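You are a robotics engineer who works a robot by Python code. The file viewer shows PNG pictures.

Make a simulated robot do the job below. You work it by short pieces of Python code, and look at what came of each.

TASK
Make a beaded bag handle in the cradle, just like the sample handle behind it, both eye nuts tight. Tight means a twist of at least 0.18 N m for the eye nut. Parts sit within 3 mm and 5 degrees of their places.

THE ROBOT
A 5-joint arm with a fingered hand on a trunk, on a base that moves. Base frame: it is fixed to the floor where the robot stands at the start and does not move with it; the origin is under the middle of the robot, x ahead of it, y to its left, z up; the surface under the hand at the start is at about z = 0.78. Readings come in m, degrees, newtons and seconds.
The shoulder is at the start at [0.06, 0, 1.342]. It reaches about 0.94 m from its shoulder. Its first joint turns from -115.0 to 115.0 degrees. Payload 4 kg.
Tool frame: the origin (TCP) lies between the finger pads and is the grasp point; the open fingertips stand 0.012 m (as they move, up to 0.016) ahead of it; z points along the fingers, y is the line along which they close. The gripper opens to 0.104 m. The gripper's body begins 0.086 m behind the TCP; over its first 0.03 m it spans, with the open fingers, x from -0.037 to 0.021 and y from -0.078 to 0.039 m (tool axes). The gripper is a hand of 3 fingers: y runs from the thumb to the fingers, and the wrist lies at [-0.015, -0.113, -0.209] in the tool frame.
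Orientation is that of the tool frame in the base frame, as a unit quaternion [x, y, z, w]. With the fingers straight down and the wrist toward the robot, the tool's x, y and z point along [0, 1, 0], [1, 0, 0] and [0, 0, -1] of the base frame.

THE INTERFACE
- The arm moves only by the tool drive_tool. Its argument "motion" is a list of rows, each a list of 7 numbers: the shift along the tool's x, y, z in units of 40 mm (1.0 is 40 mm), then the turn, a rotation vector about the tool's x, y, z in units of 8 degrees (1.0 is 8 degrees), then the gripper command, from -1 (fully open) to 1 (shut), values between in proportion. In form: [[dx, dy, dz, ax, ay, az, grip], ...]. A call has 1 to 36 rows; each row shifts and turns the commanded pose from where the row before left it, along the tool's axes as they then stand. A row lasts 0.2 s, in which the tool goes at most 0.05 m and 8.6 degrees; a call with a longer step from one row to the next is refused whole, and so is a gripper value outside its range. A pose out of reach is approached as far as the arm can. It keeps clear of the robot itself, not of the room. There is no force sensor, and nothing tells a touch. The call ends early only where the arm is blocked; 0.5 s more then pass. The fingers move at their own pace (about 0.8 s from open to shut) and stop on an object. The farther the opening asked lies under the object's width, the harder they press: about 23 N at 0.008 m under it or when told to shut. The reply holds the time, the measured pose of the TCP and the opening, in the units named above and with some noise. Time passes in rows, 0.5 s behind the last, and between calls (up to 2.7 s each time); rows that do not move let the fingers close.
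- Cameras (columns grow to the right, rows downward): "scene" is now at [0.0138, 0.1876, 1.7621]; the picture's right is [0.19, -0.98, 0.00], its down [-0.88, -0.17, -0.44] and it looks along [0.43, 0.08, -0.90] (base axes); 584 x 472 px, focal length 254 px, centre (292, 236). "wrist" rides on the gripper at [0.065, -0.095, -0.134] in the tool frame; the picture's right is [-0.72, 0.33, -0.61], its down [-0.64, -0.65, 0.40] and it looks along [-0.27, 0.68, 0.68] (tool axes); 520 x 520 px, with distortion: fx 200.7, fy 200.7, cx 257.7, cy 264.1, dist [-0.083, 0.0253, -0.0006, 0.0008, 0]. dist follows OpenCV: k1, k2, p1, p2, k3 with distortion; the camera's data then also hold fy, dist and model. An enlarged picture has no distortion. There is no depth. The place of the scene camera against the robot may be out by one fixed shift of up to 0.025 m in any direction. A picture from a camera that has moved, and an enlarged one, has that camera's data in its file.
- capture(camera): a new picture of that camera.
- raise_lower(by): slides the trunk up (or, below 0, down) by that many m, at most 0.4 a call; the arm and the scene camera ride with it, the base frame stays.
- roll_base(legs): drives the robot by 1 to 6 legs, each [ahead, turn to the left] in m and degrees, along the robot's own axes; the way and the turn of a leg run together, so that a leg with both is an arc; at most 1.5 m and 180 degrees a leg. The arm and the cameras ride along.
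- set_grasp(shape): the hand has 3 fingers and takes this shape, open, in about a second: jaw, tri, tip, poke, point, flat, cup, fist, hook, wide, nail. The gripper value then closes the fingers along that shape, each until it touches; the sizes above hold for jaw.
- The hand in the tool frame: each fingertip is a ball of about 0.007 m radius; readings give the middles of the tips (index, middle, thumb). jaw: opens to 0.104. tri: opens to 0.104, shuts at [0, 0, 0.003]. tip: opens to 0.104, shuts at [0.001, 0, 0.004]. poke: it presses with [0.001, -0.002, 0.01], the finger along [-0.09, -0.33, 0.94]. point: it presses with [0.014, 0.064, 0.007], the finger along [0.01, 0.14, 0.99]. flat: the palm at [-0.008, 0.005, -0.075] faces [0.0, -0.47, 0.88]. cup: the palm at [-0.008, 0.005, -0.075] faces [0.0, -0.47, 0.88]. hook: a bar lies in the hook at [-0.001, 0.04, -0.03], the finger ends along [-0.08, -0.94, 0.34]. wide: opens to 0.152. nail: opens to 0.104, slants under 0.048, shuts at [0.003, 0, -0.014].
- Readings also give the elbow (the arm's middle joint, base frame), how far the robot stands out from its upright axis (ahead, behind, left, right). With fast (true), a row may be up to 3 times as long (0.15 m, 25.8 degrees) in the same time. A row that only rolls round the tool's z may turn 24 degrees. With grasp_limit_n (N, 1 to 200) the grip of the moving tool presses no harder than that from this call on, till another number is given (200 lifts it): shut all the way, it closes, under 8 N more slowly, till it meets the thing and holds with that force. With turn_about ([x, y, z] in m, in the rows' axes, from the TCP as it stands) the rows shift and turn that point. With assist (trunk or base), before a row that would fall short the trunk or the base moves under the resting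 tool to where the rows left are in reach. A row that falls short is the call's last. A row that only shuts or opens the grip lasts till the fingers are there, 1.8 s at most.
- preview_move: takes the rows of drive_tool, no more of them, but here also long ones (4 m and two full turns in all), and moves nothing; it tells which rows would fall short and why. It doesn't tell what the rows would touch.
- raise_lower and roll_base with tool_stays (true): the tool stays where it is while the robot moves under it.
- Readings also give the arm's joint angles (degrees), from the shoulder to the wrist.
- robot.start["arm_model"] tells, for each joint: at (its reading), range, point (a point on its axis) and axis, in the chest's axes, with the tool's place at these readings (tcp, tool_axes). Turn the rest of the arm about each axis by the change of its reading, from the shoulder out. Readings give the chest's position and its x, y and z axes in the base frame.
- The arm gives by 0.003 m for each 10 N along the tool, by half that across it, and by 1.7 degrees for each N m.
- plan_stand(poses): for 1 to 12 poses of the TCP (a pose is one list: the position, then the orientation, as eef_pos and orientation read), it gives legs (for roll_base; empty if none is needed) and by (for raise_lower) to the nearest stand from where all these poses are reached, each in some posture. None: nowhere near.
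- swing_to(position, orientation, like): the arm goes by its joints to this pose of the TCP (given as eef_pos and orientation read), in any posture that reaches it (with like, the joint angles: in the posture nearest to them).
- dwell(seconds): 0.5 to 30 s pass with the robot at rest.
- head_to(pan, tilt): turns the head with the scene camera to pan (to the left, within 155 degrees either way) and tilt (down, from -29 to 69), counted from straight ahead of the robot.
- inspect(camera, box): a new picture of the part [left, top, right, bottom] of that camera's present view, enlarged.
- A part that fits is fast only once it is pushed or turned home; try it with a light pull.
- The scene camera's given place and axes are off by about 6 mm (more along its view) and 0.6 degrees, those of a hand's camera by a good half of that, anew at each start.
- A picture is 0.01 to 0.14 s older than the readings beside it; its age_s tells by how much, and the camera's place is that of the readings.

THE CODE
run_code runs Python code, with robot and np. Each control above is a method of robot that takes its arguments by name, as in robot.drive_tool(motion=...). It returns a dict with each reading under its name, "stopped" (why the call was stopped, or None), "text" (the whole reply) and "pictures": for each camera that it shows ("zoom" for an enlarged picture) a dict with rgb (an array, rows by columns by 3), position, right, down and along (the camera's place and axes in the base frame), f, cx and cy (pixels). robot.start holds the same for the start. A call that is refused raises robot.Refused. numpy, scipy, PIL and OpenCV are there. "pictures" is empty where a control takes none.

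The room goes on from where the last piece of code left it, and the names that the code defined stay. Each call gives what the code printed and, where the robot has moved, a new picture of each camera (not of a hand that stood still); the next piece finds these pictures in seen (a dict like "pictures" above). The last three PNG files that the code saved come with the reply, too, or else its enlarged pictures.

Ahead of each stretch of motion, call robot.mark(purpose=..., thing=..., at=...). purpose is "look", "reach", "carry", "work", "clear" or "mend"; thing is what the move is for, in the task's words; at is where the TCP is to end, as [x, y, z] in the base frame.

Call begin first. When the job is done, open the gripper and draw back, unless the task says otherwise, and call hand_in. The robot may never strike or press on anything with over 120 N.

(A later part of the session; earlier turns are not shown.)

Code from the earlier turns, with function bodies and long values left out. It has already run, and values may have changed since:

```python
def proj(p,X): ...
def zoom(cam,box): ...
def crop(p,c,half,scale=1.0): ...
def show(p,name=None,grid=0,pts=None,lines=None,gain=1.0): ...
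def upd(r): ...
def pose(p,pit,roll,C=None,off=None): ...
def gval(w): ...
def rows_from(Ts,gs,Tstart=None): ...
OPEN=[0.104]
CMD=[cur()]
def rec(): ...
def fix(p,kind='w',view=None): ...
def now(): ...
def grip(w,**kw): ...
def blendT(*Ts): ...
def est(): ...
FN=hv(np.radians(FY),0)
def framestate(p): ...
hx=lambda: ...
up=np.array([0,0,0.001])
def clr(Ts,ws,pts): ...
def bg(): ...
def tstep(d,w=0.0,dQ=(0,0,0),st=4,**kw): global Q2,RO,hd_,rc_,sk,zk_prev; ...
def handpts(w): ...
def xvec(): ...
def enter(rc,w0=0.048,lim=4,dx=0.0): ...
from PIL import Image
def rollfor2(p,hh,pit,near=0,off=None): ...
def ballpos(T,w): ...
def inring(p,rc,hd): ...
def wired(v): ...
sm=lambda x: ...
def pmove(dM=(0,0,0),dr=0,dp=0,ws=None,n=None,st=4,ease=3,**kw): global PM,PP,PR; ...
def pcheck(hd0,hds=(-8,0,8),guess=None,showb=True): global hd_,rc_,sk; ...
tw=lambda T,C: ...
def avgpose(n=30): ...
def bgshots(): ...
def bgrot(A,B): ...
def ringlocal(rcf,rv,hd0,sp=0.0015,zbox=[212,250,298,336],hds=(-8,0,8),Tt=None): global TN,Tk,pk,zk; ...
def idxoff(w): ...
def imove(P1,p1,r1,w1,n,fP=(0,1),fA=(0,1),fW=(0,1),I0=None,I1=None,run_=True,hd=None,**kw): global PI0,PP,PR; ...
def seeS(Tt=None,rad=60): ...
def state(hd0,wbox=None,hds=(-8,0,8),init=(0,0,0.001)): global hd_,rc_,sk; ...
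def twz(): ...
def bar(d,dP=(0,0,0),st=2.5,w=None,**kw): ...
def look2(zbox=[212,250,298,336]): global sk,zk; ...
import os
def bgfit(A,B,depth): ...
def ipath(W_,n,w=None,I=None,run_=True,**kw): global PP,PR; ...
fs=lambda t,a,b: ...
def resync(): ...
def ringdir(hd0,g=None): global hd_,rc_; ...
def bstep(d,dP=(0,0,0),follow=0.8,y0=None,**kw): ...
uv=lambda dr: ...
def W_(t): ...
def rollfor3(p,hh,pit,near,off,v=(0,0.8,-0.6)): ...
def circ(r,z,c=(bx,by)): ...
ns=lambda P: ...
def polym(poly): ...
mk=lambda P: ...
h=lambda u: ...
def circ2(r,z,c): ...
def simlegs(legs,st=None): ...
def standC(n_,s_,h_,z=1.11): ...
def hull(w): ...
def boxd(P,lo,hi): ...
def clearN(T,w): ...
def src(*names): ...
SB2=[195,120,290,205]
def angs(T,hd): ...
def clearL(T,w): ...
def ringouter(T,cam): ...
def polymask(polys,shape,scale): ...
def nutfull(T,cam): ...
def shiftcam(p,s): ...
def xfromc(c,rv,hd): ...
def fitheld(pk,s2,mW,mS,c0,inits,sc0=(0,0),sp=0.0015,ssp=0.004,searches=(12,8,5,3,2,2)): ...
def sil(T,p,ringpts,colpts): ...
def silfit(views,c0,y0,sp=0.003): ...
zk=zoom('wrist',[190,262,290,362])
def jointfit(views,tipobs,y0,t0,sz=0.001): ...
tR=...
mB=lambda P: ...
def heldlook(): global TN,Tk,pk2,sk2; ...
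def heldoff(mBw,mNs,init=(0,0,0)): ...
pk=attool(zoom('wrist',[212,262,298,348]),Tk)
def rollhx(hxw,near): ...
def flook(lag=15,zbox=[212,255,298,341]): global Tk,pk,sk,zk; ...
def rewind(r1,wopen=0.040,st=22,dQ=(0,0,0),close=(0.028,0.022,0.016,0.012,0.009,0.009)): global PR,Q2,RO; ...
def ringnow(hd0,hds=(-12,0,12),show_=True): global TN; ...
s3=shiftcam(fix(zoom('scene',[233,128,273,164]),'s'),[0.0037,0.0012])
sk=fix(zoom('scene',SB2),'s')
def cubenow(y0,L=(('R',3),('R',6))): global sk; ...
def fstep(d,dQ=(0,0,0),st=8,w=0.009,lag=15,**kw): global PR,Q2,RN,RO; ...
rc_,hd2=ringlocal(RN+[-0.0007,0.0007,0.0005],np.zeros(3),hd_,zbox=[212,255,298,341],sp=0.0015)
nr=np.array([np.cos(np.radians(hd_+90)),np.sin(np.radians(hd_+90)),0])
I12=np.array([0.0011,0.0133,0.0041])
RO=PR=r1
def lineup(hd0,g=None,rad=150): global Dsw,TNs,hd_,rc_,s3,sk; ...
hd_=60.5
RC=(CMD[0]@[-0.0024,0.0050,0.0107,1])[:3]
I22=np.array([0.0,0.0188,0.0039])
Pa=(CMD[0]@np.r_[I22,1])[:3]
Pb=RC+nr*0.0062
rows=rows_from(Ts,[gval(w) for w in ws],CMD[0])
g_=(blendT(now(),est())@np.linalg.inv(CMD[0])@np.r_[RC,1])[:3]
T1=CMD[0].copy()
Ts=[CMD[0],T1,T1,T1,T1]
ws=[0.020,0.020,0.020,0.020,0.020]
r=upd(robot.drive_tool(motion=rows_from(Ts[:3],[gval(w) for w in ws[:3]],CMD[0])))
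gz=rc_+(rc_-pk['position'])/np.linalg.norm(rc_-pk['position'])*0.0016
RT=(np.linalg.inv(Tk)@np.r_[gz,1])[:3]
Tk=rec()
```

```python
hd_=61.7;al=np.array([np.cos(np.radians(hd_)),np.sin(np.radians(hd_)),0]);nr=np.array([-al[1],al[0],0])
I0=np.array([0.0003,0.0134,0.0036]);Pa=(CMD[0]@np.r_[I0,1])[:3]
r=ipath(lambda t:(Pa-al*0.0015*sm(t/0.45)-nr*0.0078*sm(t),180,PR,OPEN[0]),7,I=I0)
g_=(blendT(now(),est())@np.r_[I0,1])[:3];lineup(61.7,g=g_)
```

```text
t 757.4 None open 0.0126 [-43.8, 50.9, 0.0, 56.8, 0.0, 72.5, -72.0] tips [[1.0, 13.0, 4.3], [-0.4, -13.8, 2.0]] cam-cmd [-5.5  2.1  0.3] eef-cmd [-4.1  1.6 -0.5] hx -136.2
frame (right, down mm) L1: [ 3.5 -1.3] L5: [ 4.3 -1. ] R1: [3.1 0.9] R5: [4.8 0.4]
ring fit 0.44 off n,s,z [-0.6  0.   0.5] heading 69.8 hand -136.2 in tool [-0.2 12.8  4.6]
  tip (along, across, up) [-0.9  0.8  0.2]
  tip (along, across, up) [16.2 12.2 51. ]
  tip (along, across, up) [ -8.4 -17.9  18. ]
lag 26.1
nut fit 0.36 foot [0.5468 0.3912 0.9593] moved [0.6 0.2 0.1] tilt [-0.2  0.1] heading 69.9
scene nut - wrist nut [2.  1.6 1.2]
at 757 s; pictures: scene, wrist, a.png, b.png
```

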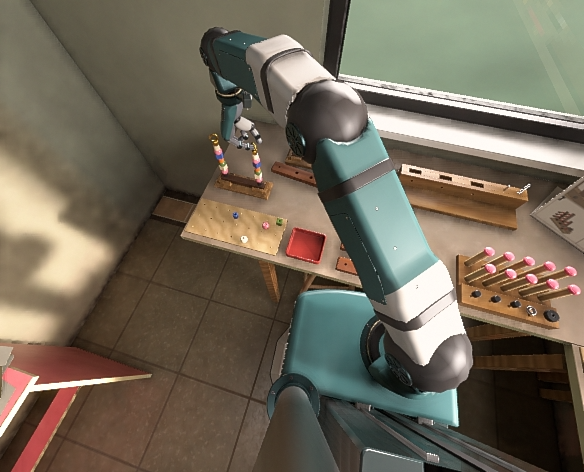

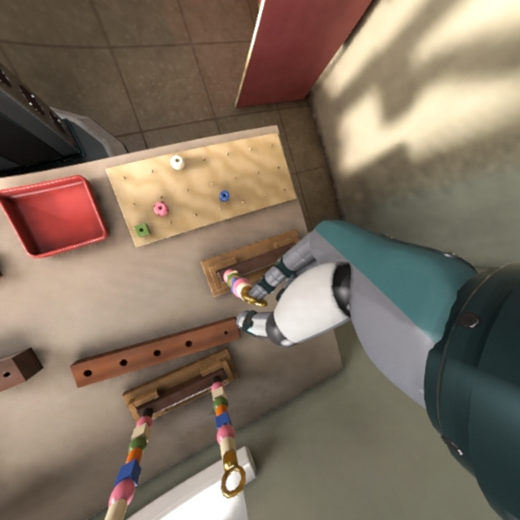

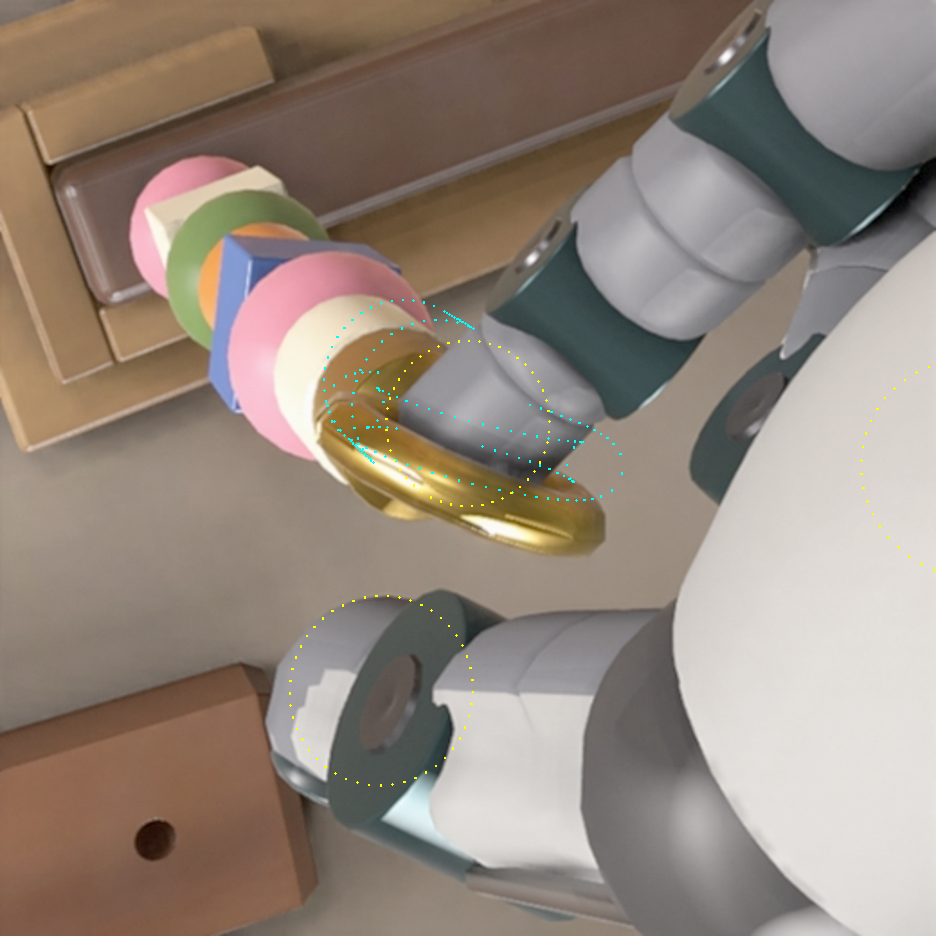

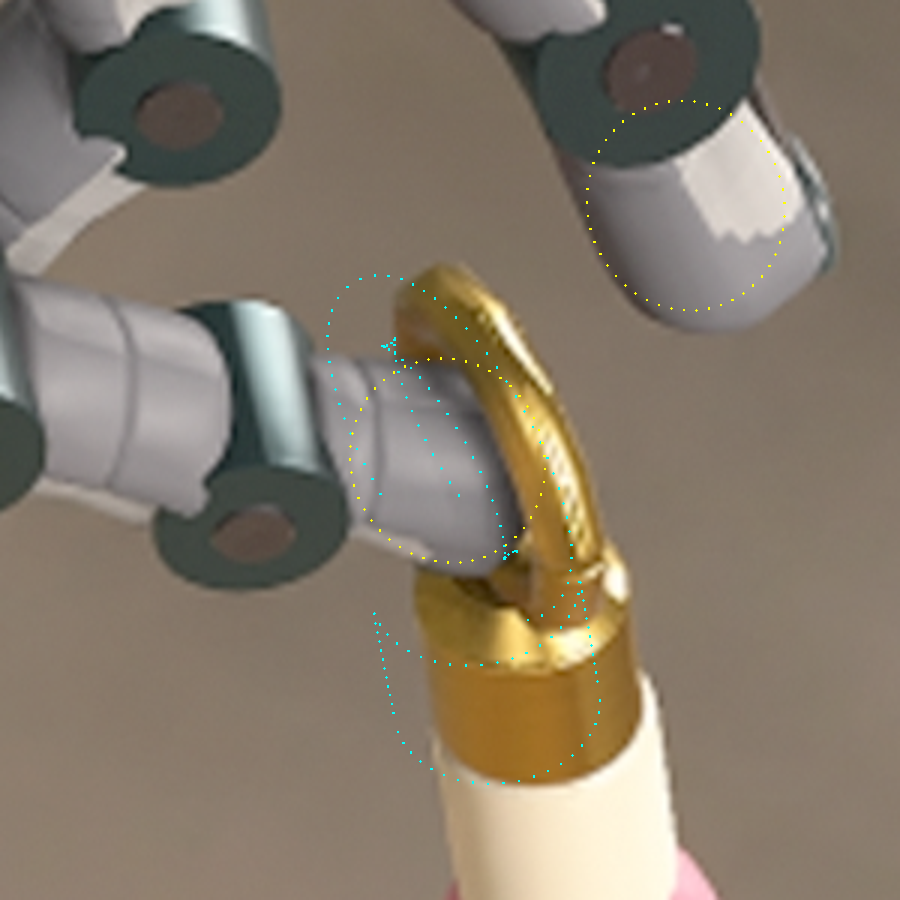

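```python
robot.mark(purpose='work',thing='second eye nut',at=[float(v) for v in RC])
I1=np.array([0.0016,0.0063,0.0031]);Pa=(CMD[0]@np.r_[I0,1])[:3]
Ts=[];ws=[]
for t,w in((0.25,0.0125),(0.6,0.008),(0.9,0.004),(1,0.003),(1,0.003)):
    Ts.append(pose(Pa,180,PR,off=I0+(I1-I0)*t)[0]);ws.append(w)
r=upd(robot.drive_tool(motion=rows_from(Ts,[gval(w) for w in ws],CMD[0]),grasp_limit_n=7));CMD[0]=Ts[-1];OPEN[0]=ws[-1];Tk=rec()
print(r['t'],r['opening'],(np.array(r['fingertips'])*1e3).round(1).tolist(),'cam-cmd',((Tk[:3,3]-CMD[0][:3,3])*1e3).round(1))
def tlook():
    global sk,zk,s3
    sk=fix(zoom('scene',SB2),'s');framestate(sk);zk=zoom('wrist',[212,255,298,341]);s3=shiftcam(fix(zoom('scene',[233,128,273,164]),'s'),[0.0037,0.0012])
    a=np.array(Image.fromarray(zk['rgb']).resize((780,780),Image.LANCZOS));p=crop(s3,proj(s3,tR+up*14),150);b=np.array(Image.fromarray(p['rgb']).resize((780,780),Image.LANCZOS))
    show(np.hstack([a,b]),'a',gain=1.4)
tlook()
```

```text
758.9 0.0052 [[1.3, 4.7, 2.9], [-9.2, -2.9, -56.2], [0.2, -8.4, 1.5]] cam-cmd [-2.6  2.6 -0.3]
frame (right, down mm) L1: [2.9 0.9] L5: [2.9 0.9] R1: [2.5 1.2] R5: [3.  0.7]
at 759 s; pictures: scene, wrist, a.png
```

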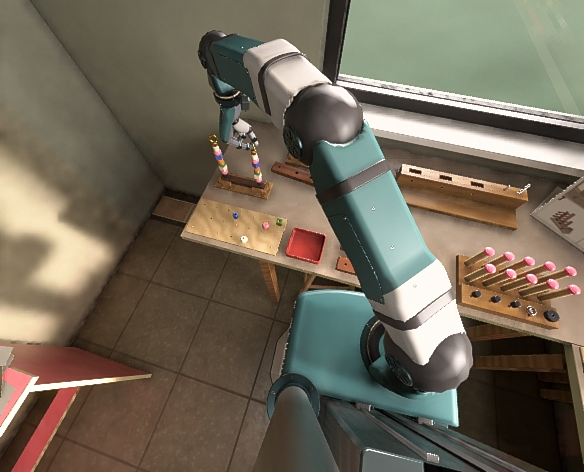

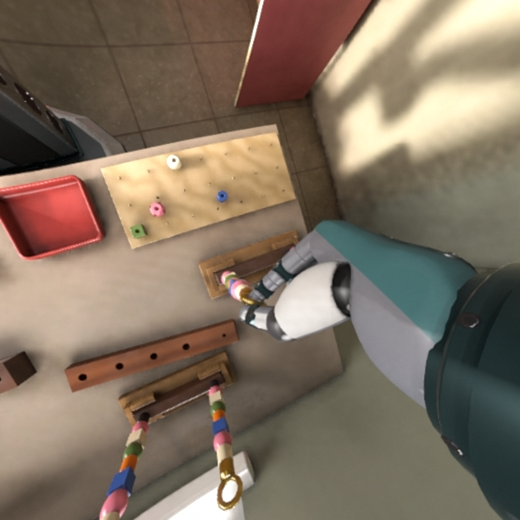

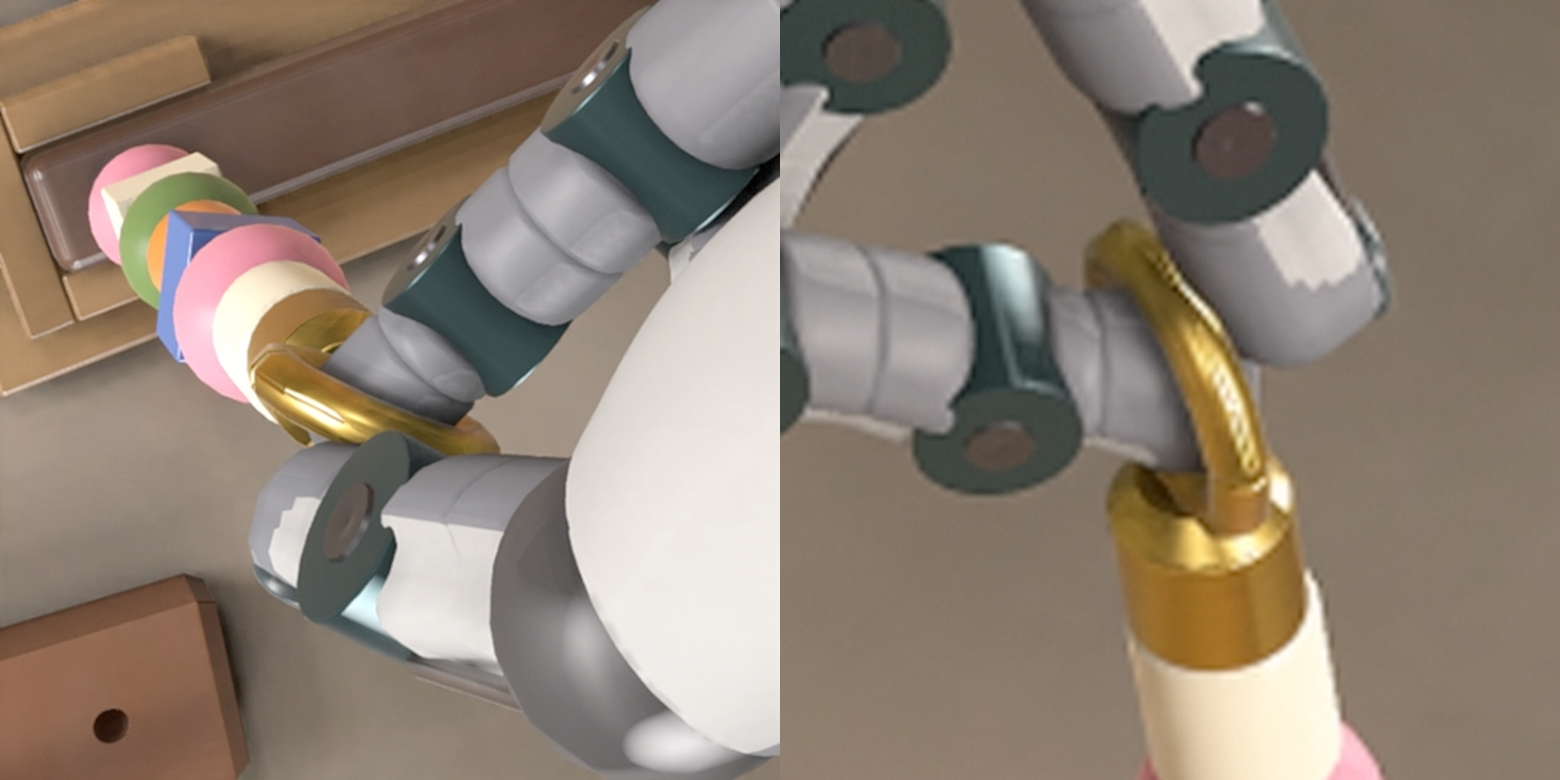

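```python
IP=np.array([0.0014,0.0056,0.0031]);PI_=(CMD[0]@np.r_[IP,1])[:3]
def tstep(d,dP=(0,0,0),st=3.5,**kw):
    global PI_,RO
    n=int(np.ceil(abs(d)/st))+1;r0=PR;P0_=PI_.copy();P1_=PI_+np.array(dP,float)
    f=lambda t:0.5*t+0.5*sm(t)
    r=ipath(lambda t:(P0_+(P1_-P0_)*f(t),180,r0+d*f(t),OPEN[0]),n,I=IP,**kw);PI_=P1_;RO=PR;twz();tlook();return r
def rhead(hd0):
    """ring heading from the hand picture, the ring's centre being at the index ball"""
    global rc_,hd_
    a=np.array(Image.open('a.png'));g=(blendT(now(),est())@np.r_[IP+[-0.0005,0.0005,0.0005],1])[:3]
    rc_,hd_=ringlocal(g,np.zeros(3),hd0,zbox=[212,255,298,341],sp=0.0012,hds=(-8,0,8));os.replace('a.png','c.png');show(a,'a');print('lag',round((hd_-hx())%180,1));return hd_
tstep(30,grasp_limit_n=200);rhead(55)
```

```text
t 761.4 None open 0.0047 [-42.6, 54.7, 0.0, 50.7, 0.0, 74.9, -42.2] tips [[2.4, 5.3, 2.7], [1.7, -9.2, 1.7]] cam-cmd [-3.4  2.1 -1. ] eef-cmd [-3.3  2.1  0.2] hx -167.3
lag about z (cam, eef, joints) [0.19, 0.38, 0.25] mean 0.27 roll cmd-read -0.06
frame (right, down mm) L1: [3.  0.5] L5: [3.2 0.4] R1: [2.4 1.4] R5: [2.9 0.9]
ring fit 0.54 off n,s,z [ 1.4  0.2 -0.4] heading 46.4 hand -167.3 in tool [0.4 6.3 3.7]
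  tip (along, across, up) [-1.7  1.   1.4]
  tip (along, across, up) [21.9 17.  49.8]
  tip (along, across, up) [-7.2 -8.6 10.9]
lag 33.7
at 761 s; pictures: scene, wrist, c.png, a.png
```

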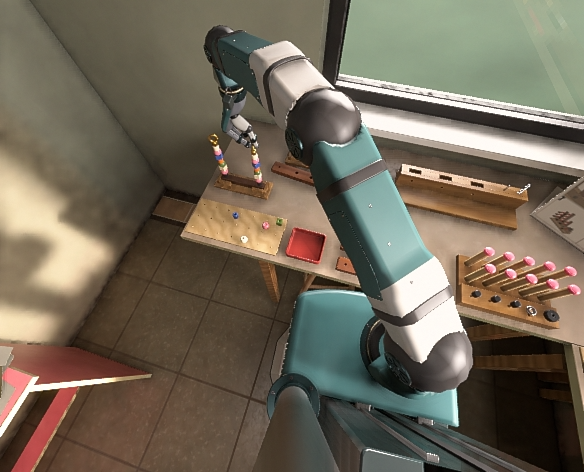

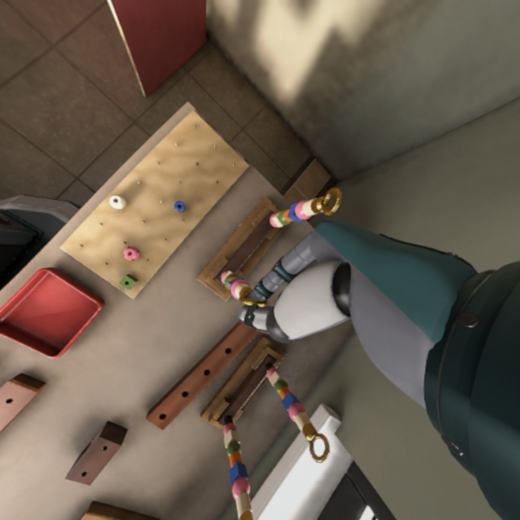

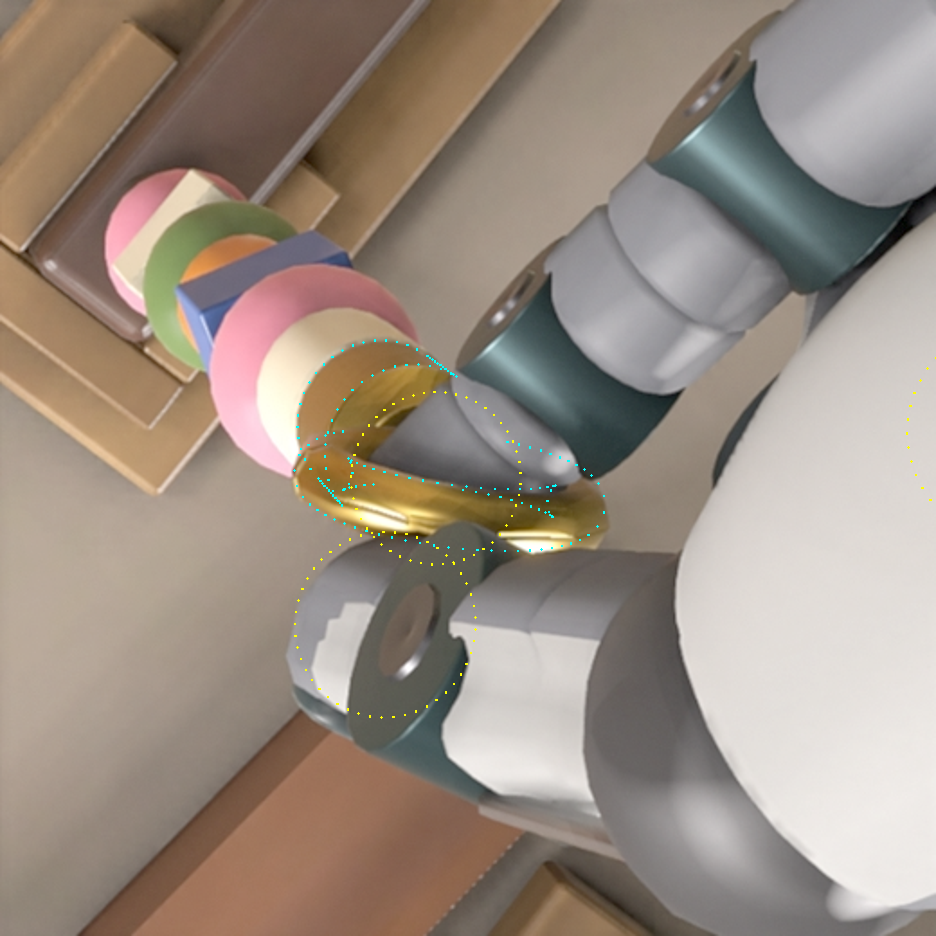

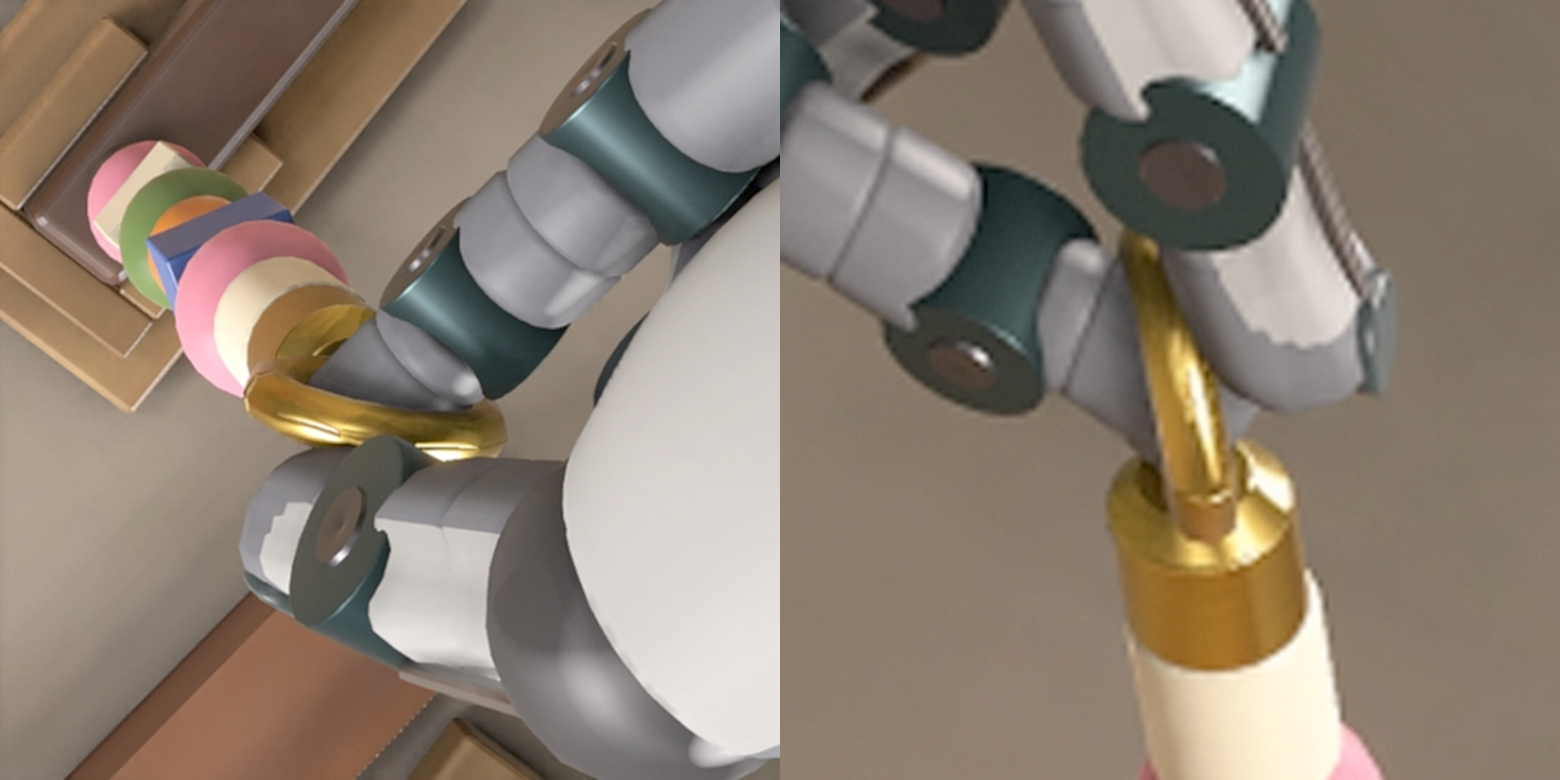

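```python
tstep(20,dP=(0.0003,-0.0002,0));rhead(hd_-14)
```

```text
t 763.3 None open 0.0031 [-41.4, 54.7, 0.0, 50.7, 0.0, 74.8, -22.1] tips [[2.4, 5.3, 2.7], [1.3, -9.5, 2.5]] cam-cmd [-3.2  3.8  0.6] eef-cmd [-3.8  0.9  0.1] hx 171.4
lag about z (cam, eef, joints) [0.11, 0.21, 0.16] mean 0.16 roll cmd-read -0.16
frame (right, down mm) L1: [ 3.4 -0.2] L5: [3.4 0.1] R1: [2.5 1.5] R5: [3.3 1. ]
ring fit 0.56 off n,s,z [ 1.7  0.5 -0. ] heading 24.0 hand 171.4 in tool [0.6 6.5 4.2]
  tip (along, across, up) [-1.6  1.   2. ]
  tip (along, across, up) [23.2 17.2 51.8]
  tip (along, across, up) [-6.9 -9.5 11.1]
lag 32.5
at 763 s; pictures: scene, wrist, c.png, a.png
```

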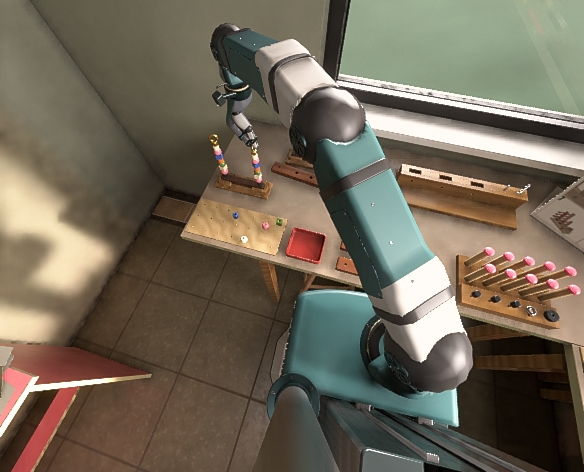

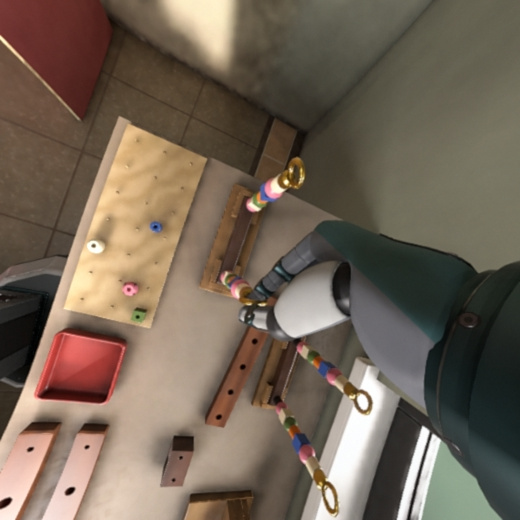

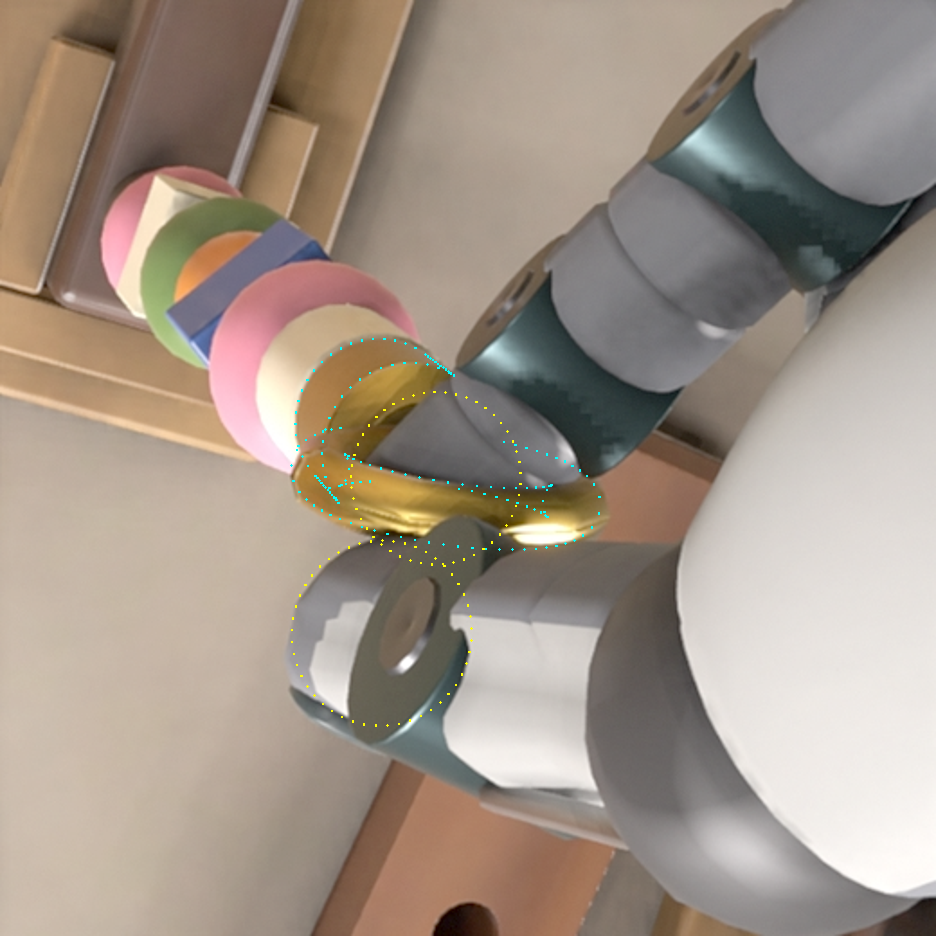

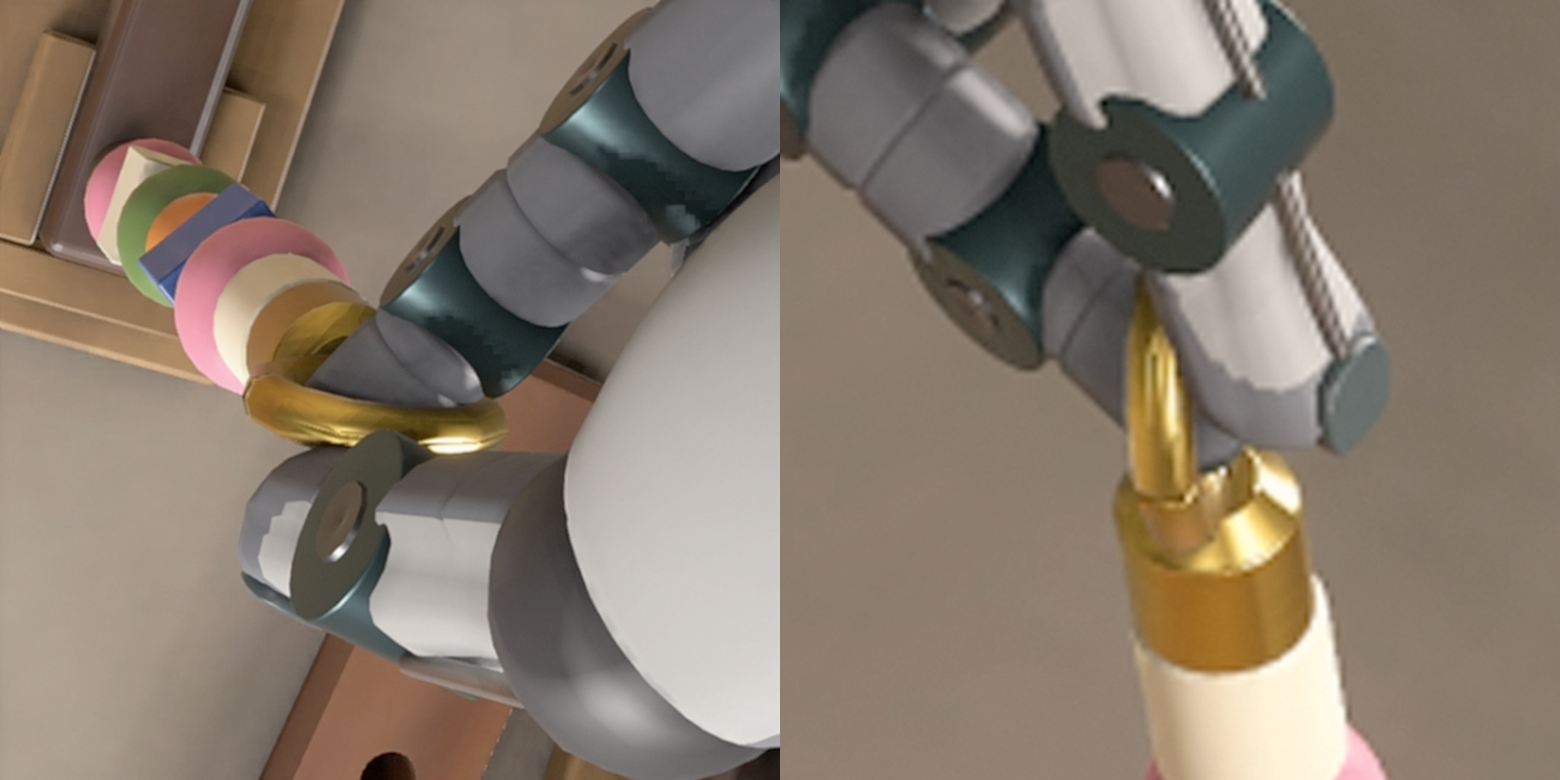

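```python
tstep(25,dP=(-0.0002,0.0002,0));rhead(hd_-22)
```

```text
t 765.6 None open 0.0034 [-40.0, 53.1, 0.0, 53.5, 0.0, 73.4, 2.8] tips [[2.1, 4.0, 2.5], [0.9, -8.7, 2.1]] cam-cmd [-2.5  2.5  0.2] eef-cmd [-2.   1.   0.3] hx 145.0
lag about z (cam, eef, joints) [0.26, 0.22, 0.26] mean 0.25 roll cmd-read -0.06
frame (right, down mm) L1: [2.8 0. ] L5: [3.2 0.5] R1: [2.3 1.8] R5: [3.1 1.6]
ring fit 0.61 off n,s,z [ 1.3 -0.1  1.3] heading 2.3 hand 145.0 in tool [1.1 5.7 3. ]
  tip (along, across, up) [-1.5 -0.3  1.4]
  tip (along, across, up) [24.7 17.3 50.8]
  tip (along, across, up) [-6.5 -8.9  9.4]
lag 37.3
at 766 s; pictures: scene, wrist, c.png, a.png
```

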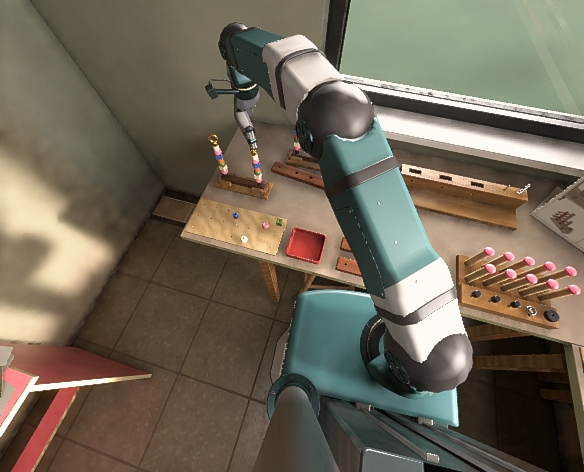

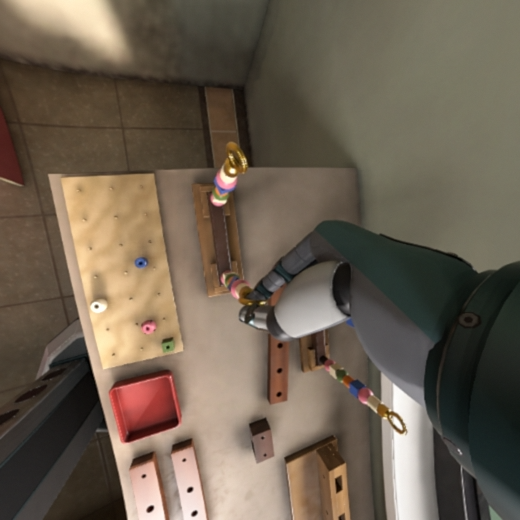

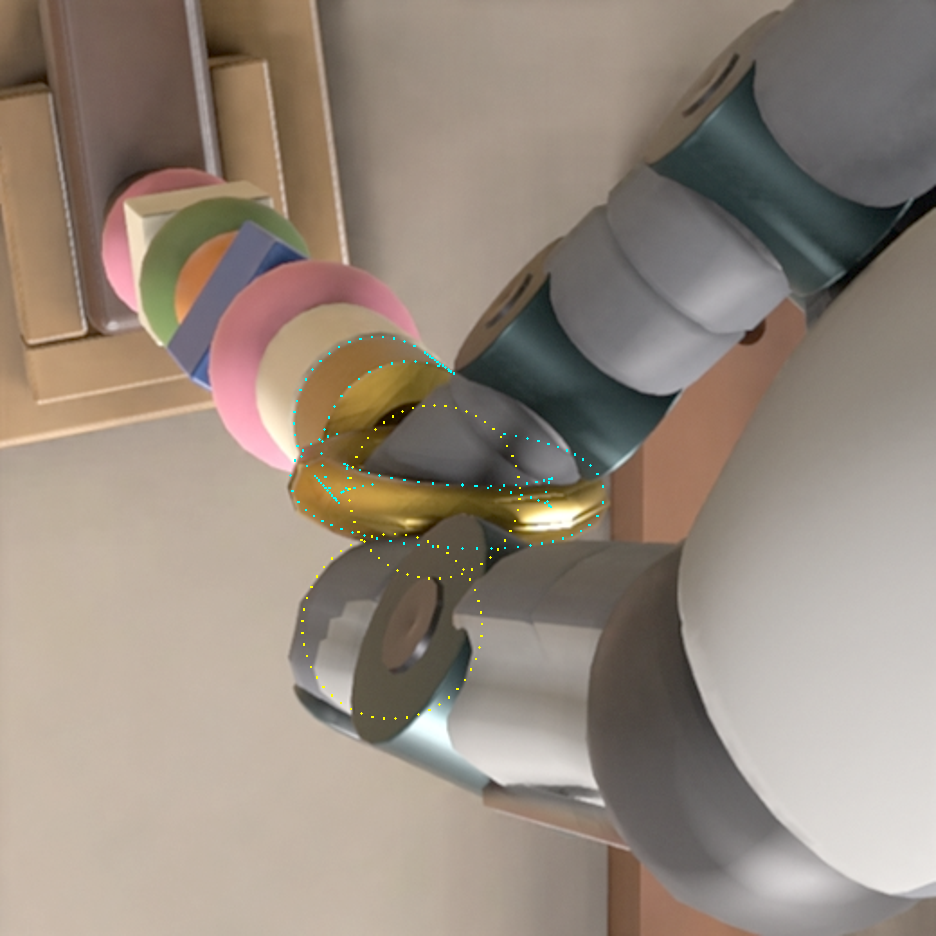

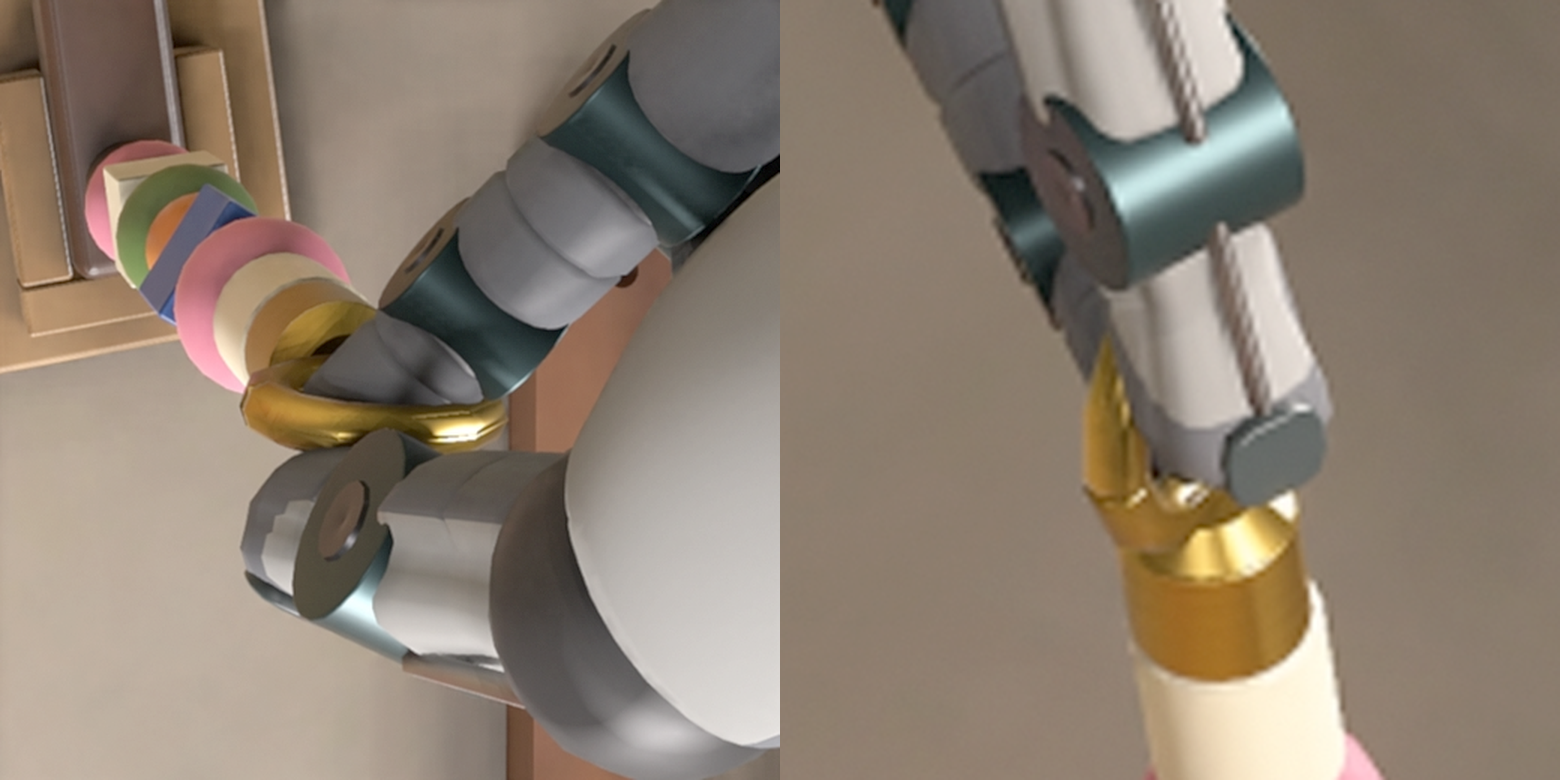

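```python
tstep(15,dP=(0.0002,0.0002,0),st=3);rhead(hd_-11)
```

```text
t 767.3 None open 0.0 [-39.3, 52.1, 0.0, 55.5, 0.0, 72.8, 18.2] tips [[1.2, 5.4, 3.9], [-0.5, -8.3, 2.7]] cam-cmd [-2.   2.7  0.5] eef-cmd [-3.9  1.4 -0.8] hx 129.3
lag about z (cam, eef, joints) [-0.03, -0.08, -0.13] mean -0.08 roll cmd-read -0.46
frame (right, down mm) L1: [2.7 0. ] L5: [2.9 0.4] R1: [2.4 1.2] R5: [3.  0.6]
ring fit 0.61 off n,s,z [ 3.1  0.5 -0.1] heading -10.6 hand 129.3 in tool [1.  7.7 3.4]
  tip (along, across, up) [-1.6 -1.5  1. ]
  tip (along, across, up) [21.6 12.  50.4]
  tip (along, across, up) [ -6.9 -10.5  10.1]
lag 40.1
at 767 s; pictures: scene, wrist, c.png, a.png
```

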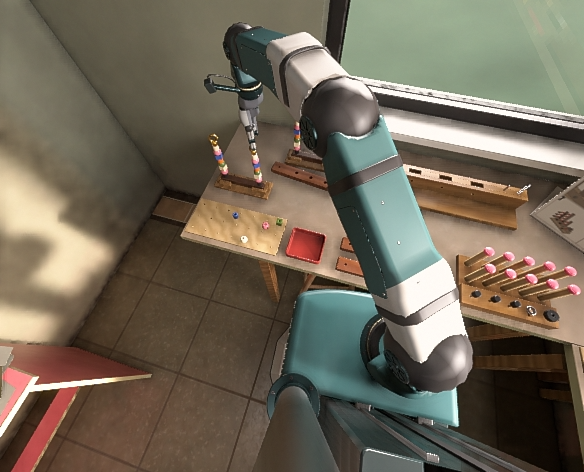

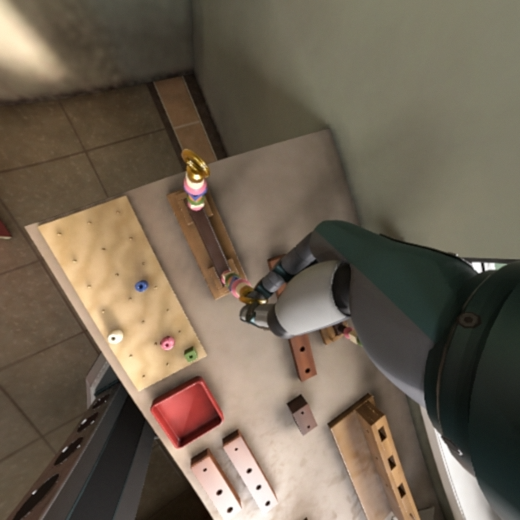

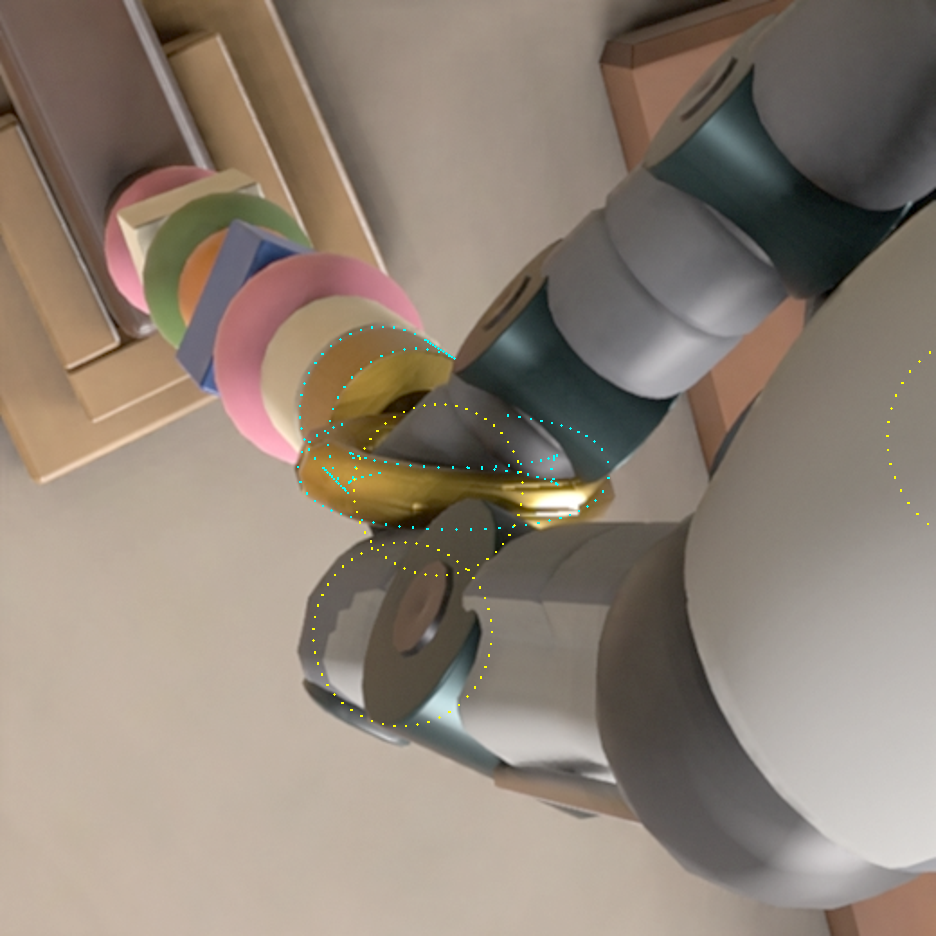

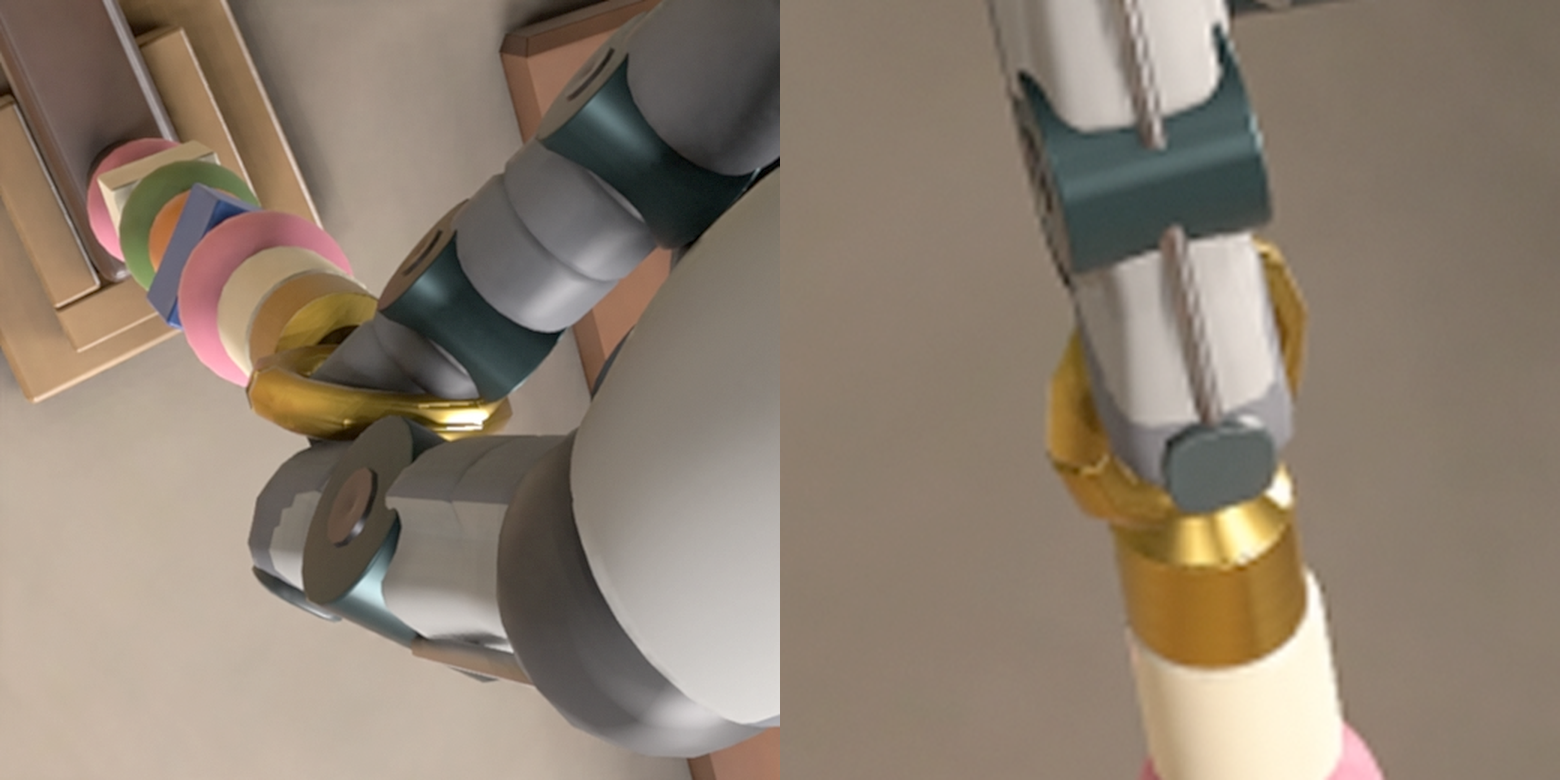

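```python
tstep(15,dP=(0.0,0.0,0),st=3);rhead(hd_-14)
```

```text
t 769.0 None open 0.0018 [-38.8, 50.2, 0.0, 58.6, 0.0, 71.6, 33.2] tips [[1.1, 7.6, 4.4], [0.1, -8.6, 3.4]] cam-cmd [-2.7  2.4  1.8] eef-cmd [-4.3  1.8  1.9] hx 113.8
lag about z (cam, eef, joints) [-0.09, -0.11, -0.09] mean -0.1 roll cmd-read -0.46
frame (right, down mm) L1: [ 2.6 -0.6] L5: [ 2.5 -0.7] R1: [1.8 0.6] R5: [ 2.5 -0.4]
ring fit 0.51 off n,s,z [3.2 1.5 3.9] heading -20.9 hand 113.8 in tool [2.3 6.7 0.5]
  tip (along, across, up) [-0.3 -2.1 -3.6]
  tip (along, across, up) [22.5  6.5 44.5]
  tip (along, across, up) [ -8.4 -11.2   7.1]
lag 45.3
at 769 s; pictures: scene, wrist, c.png, a.png
```

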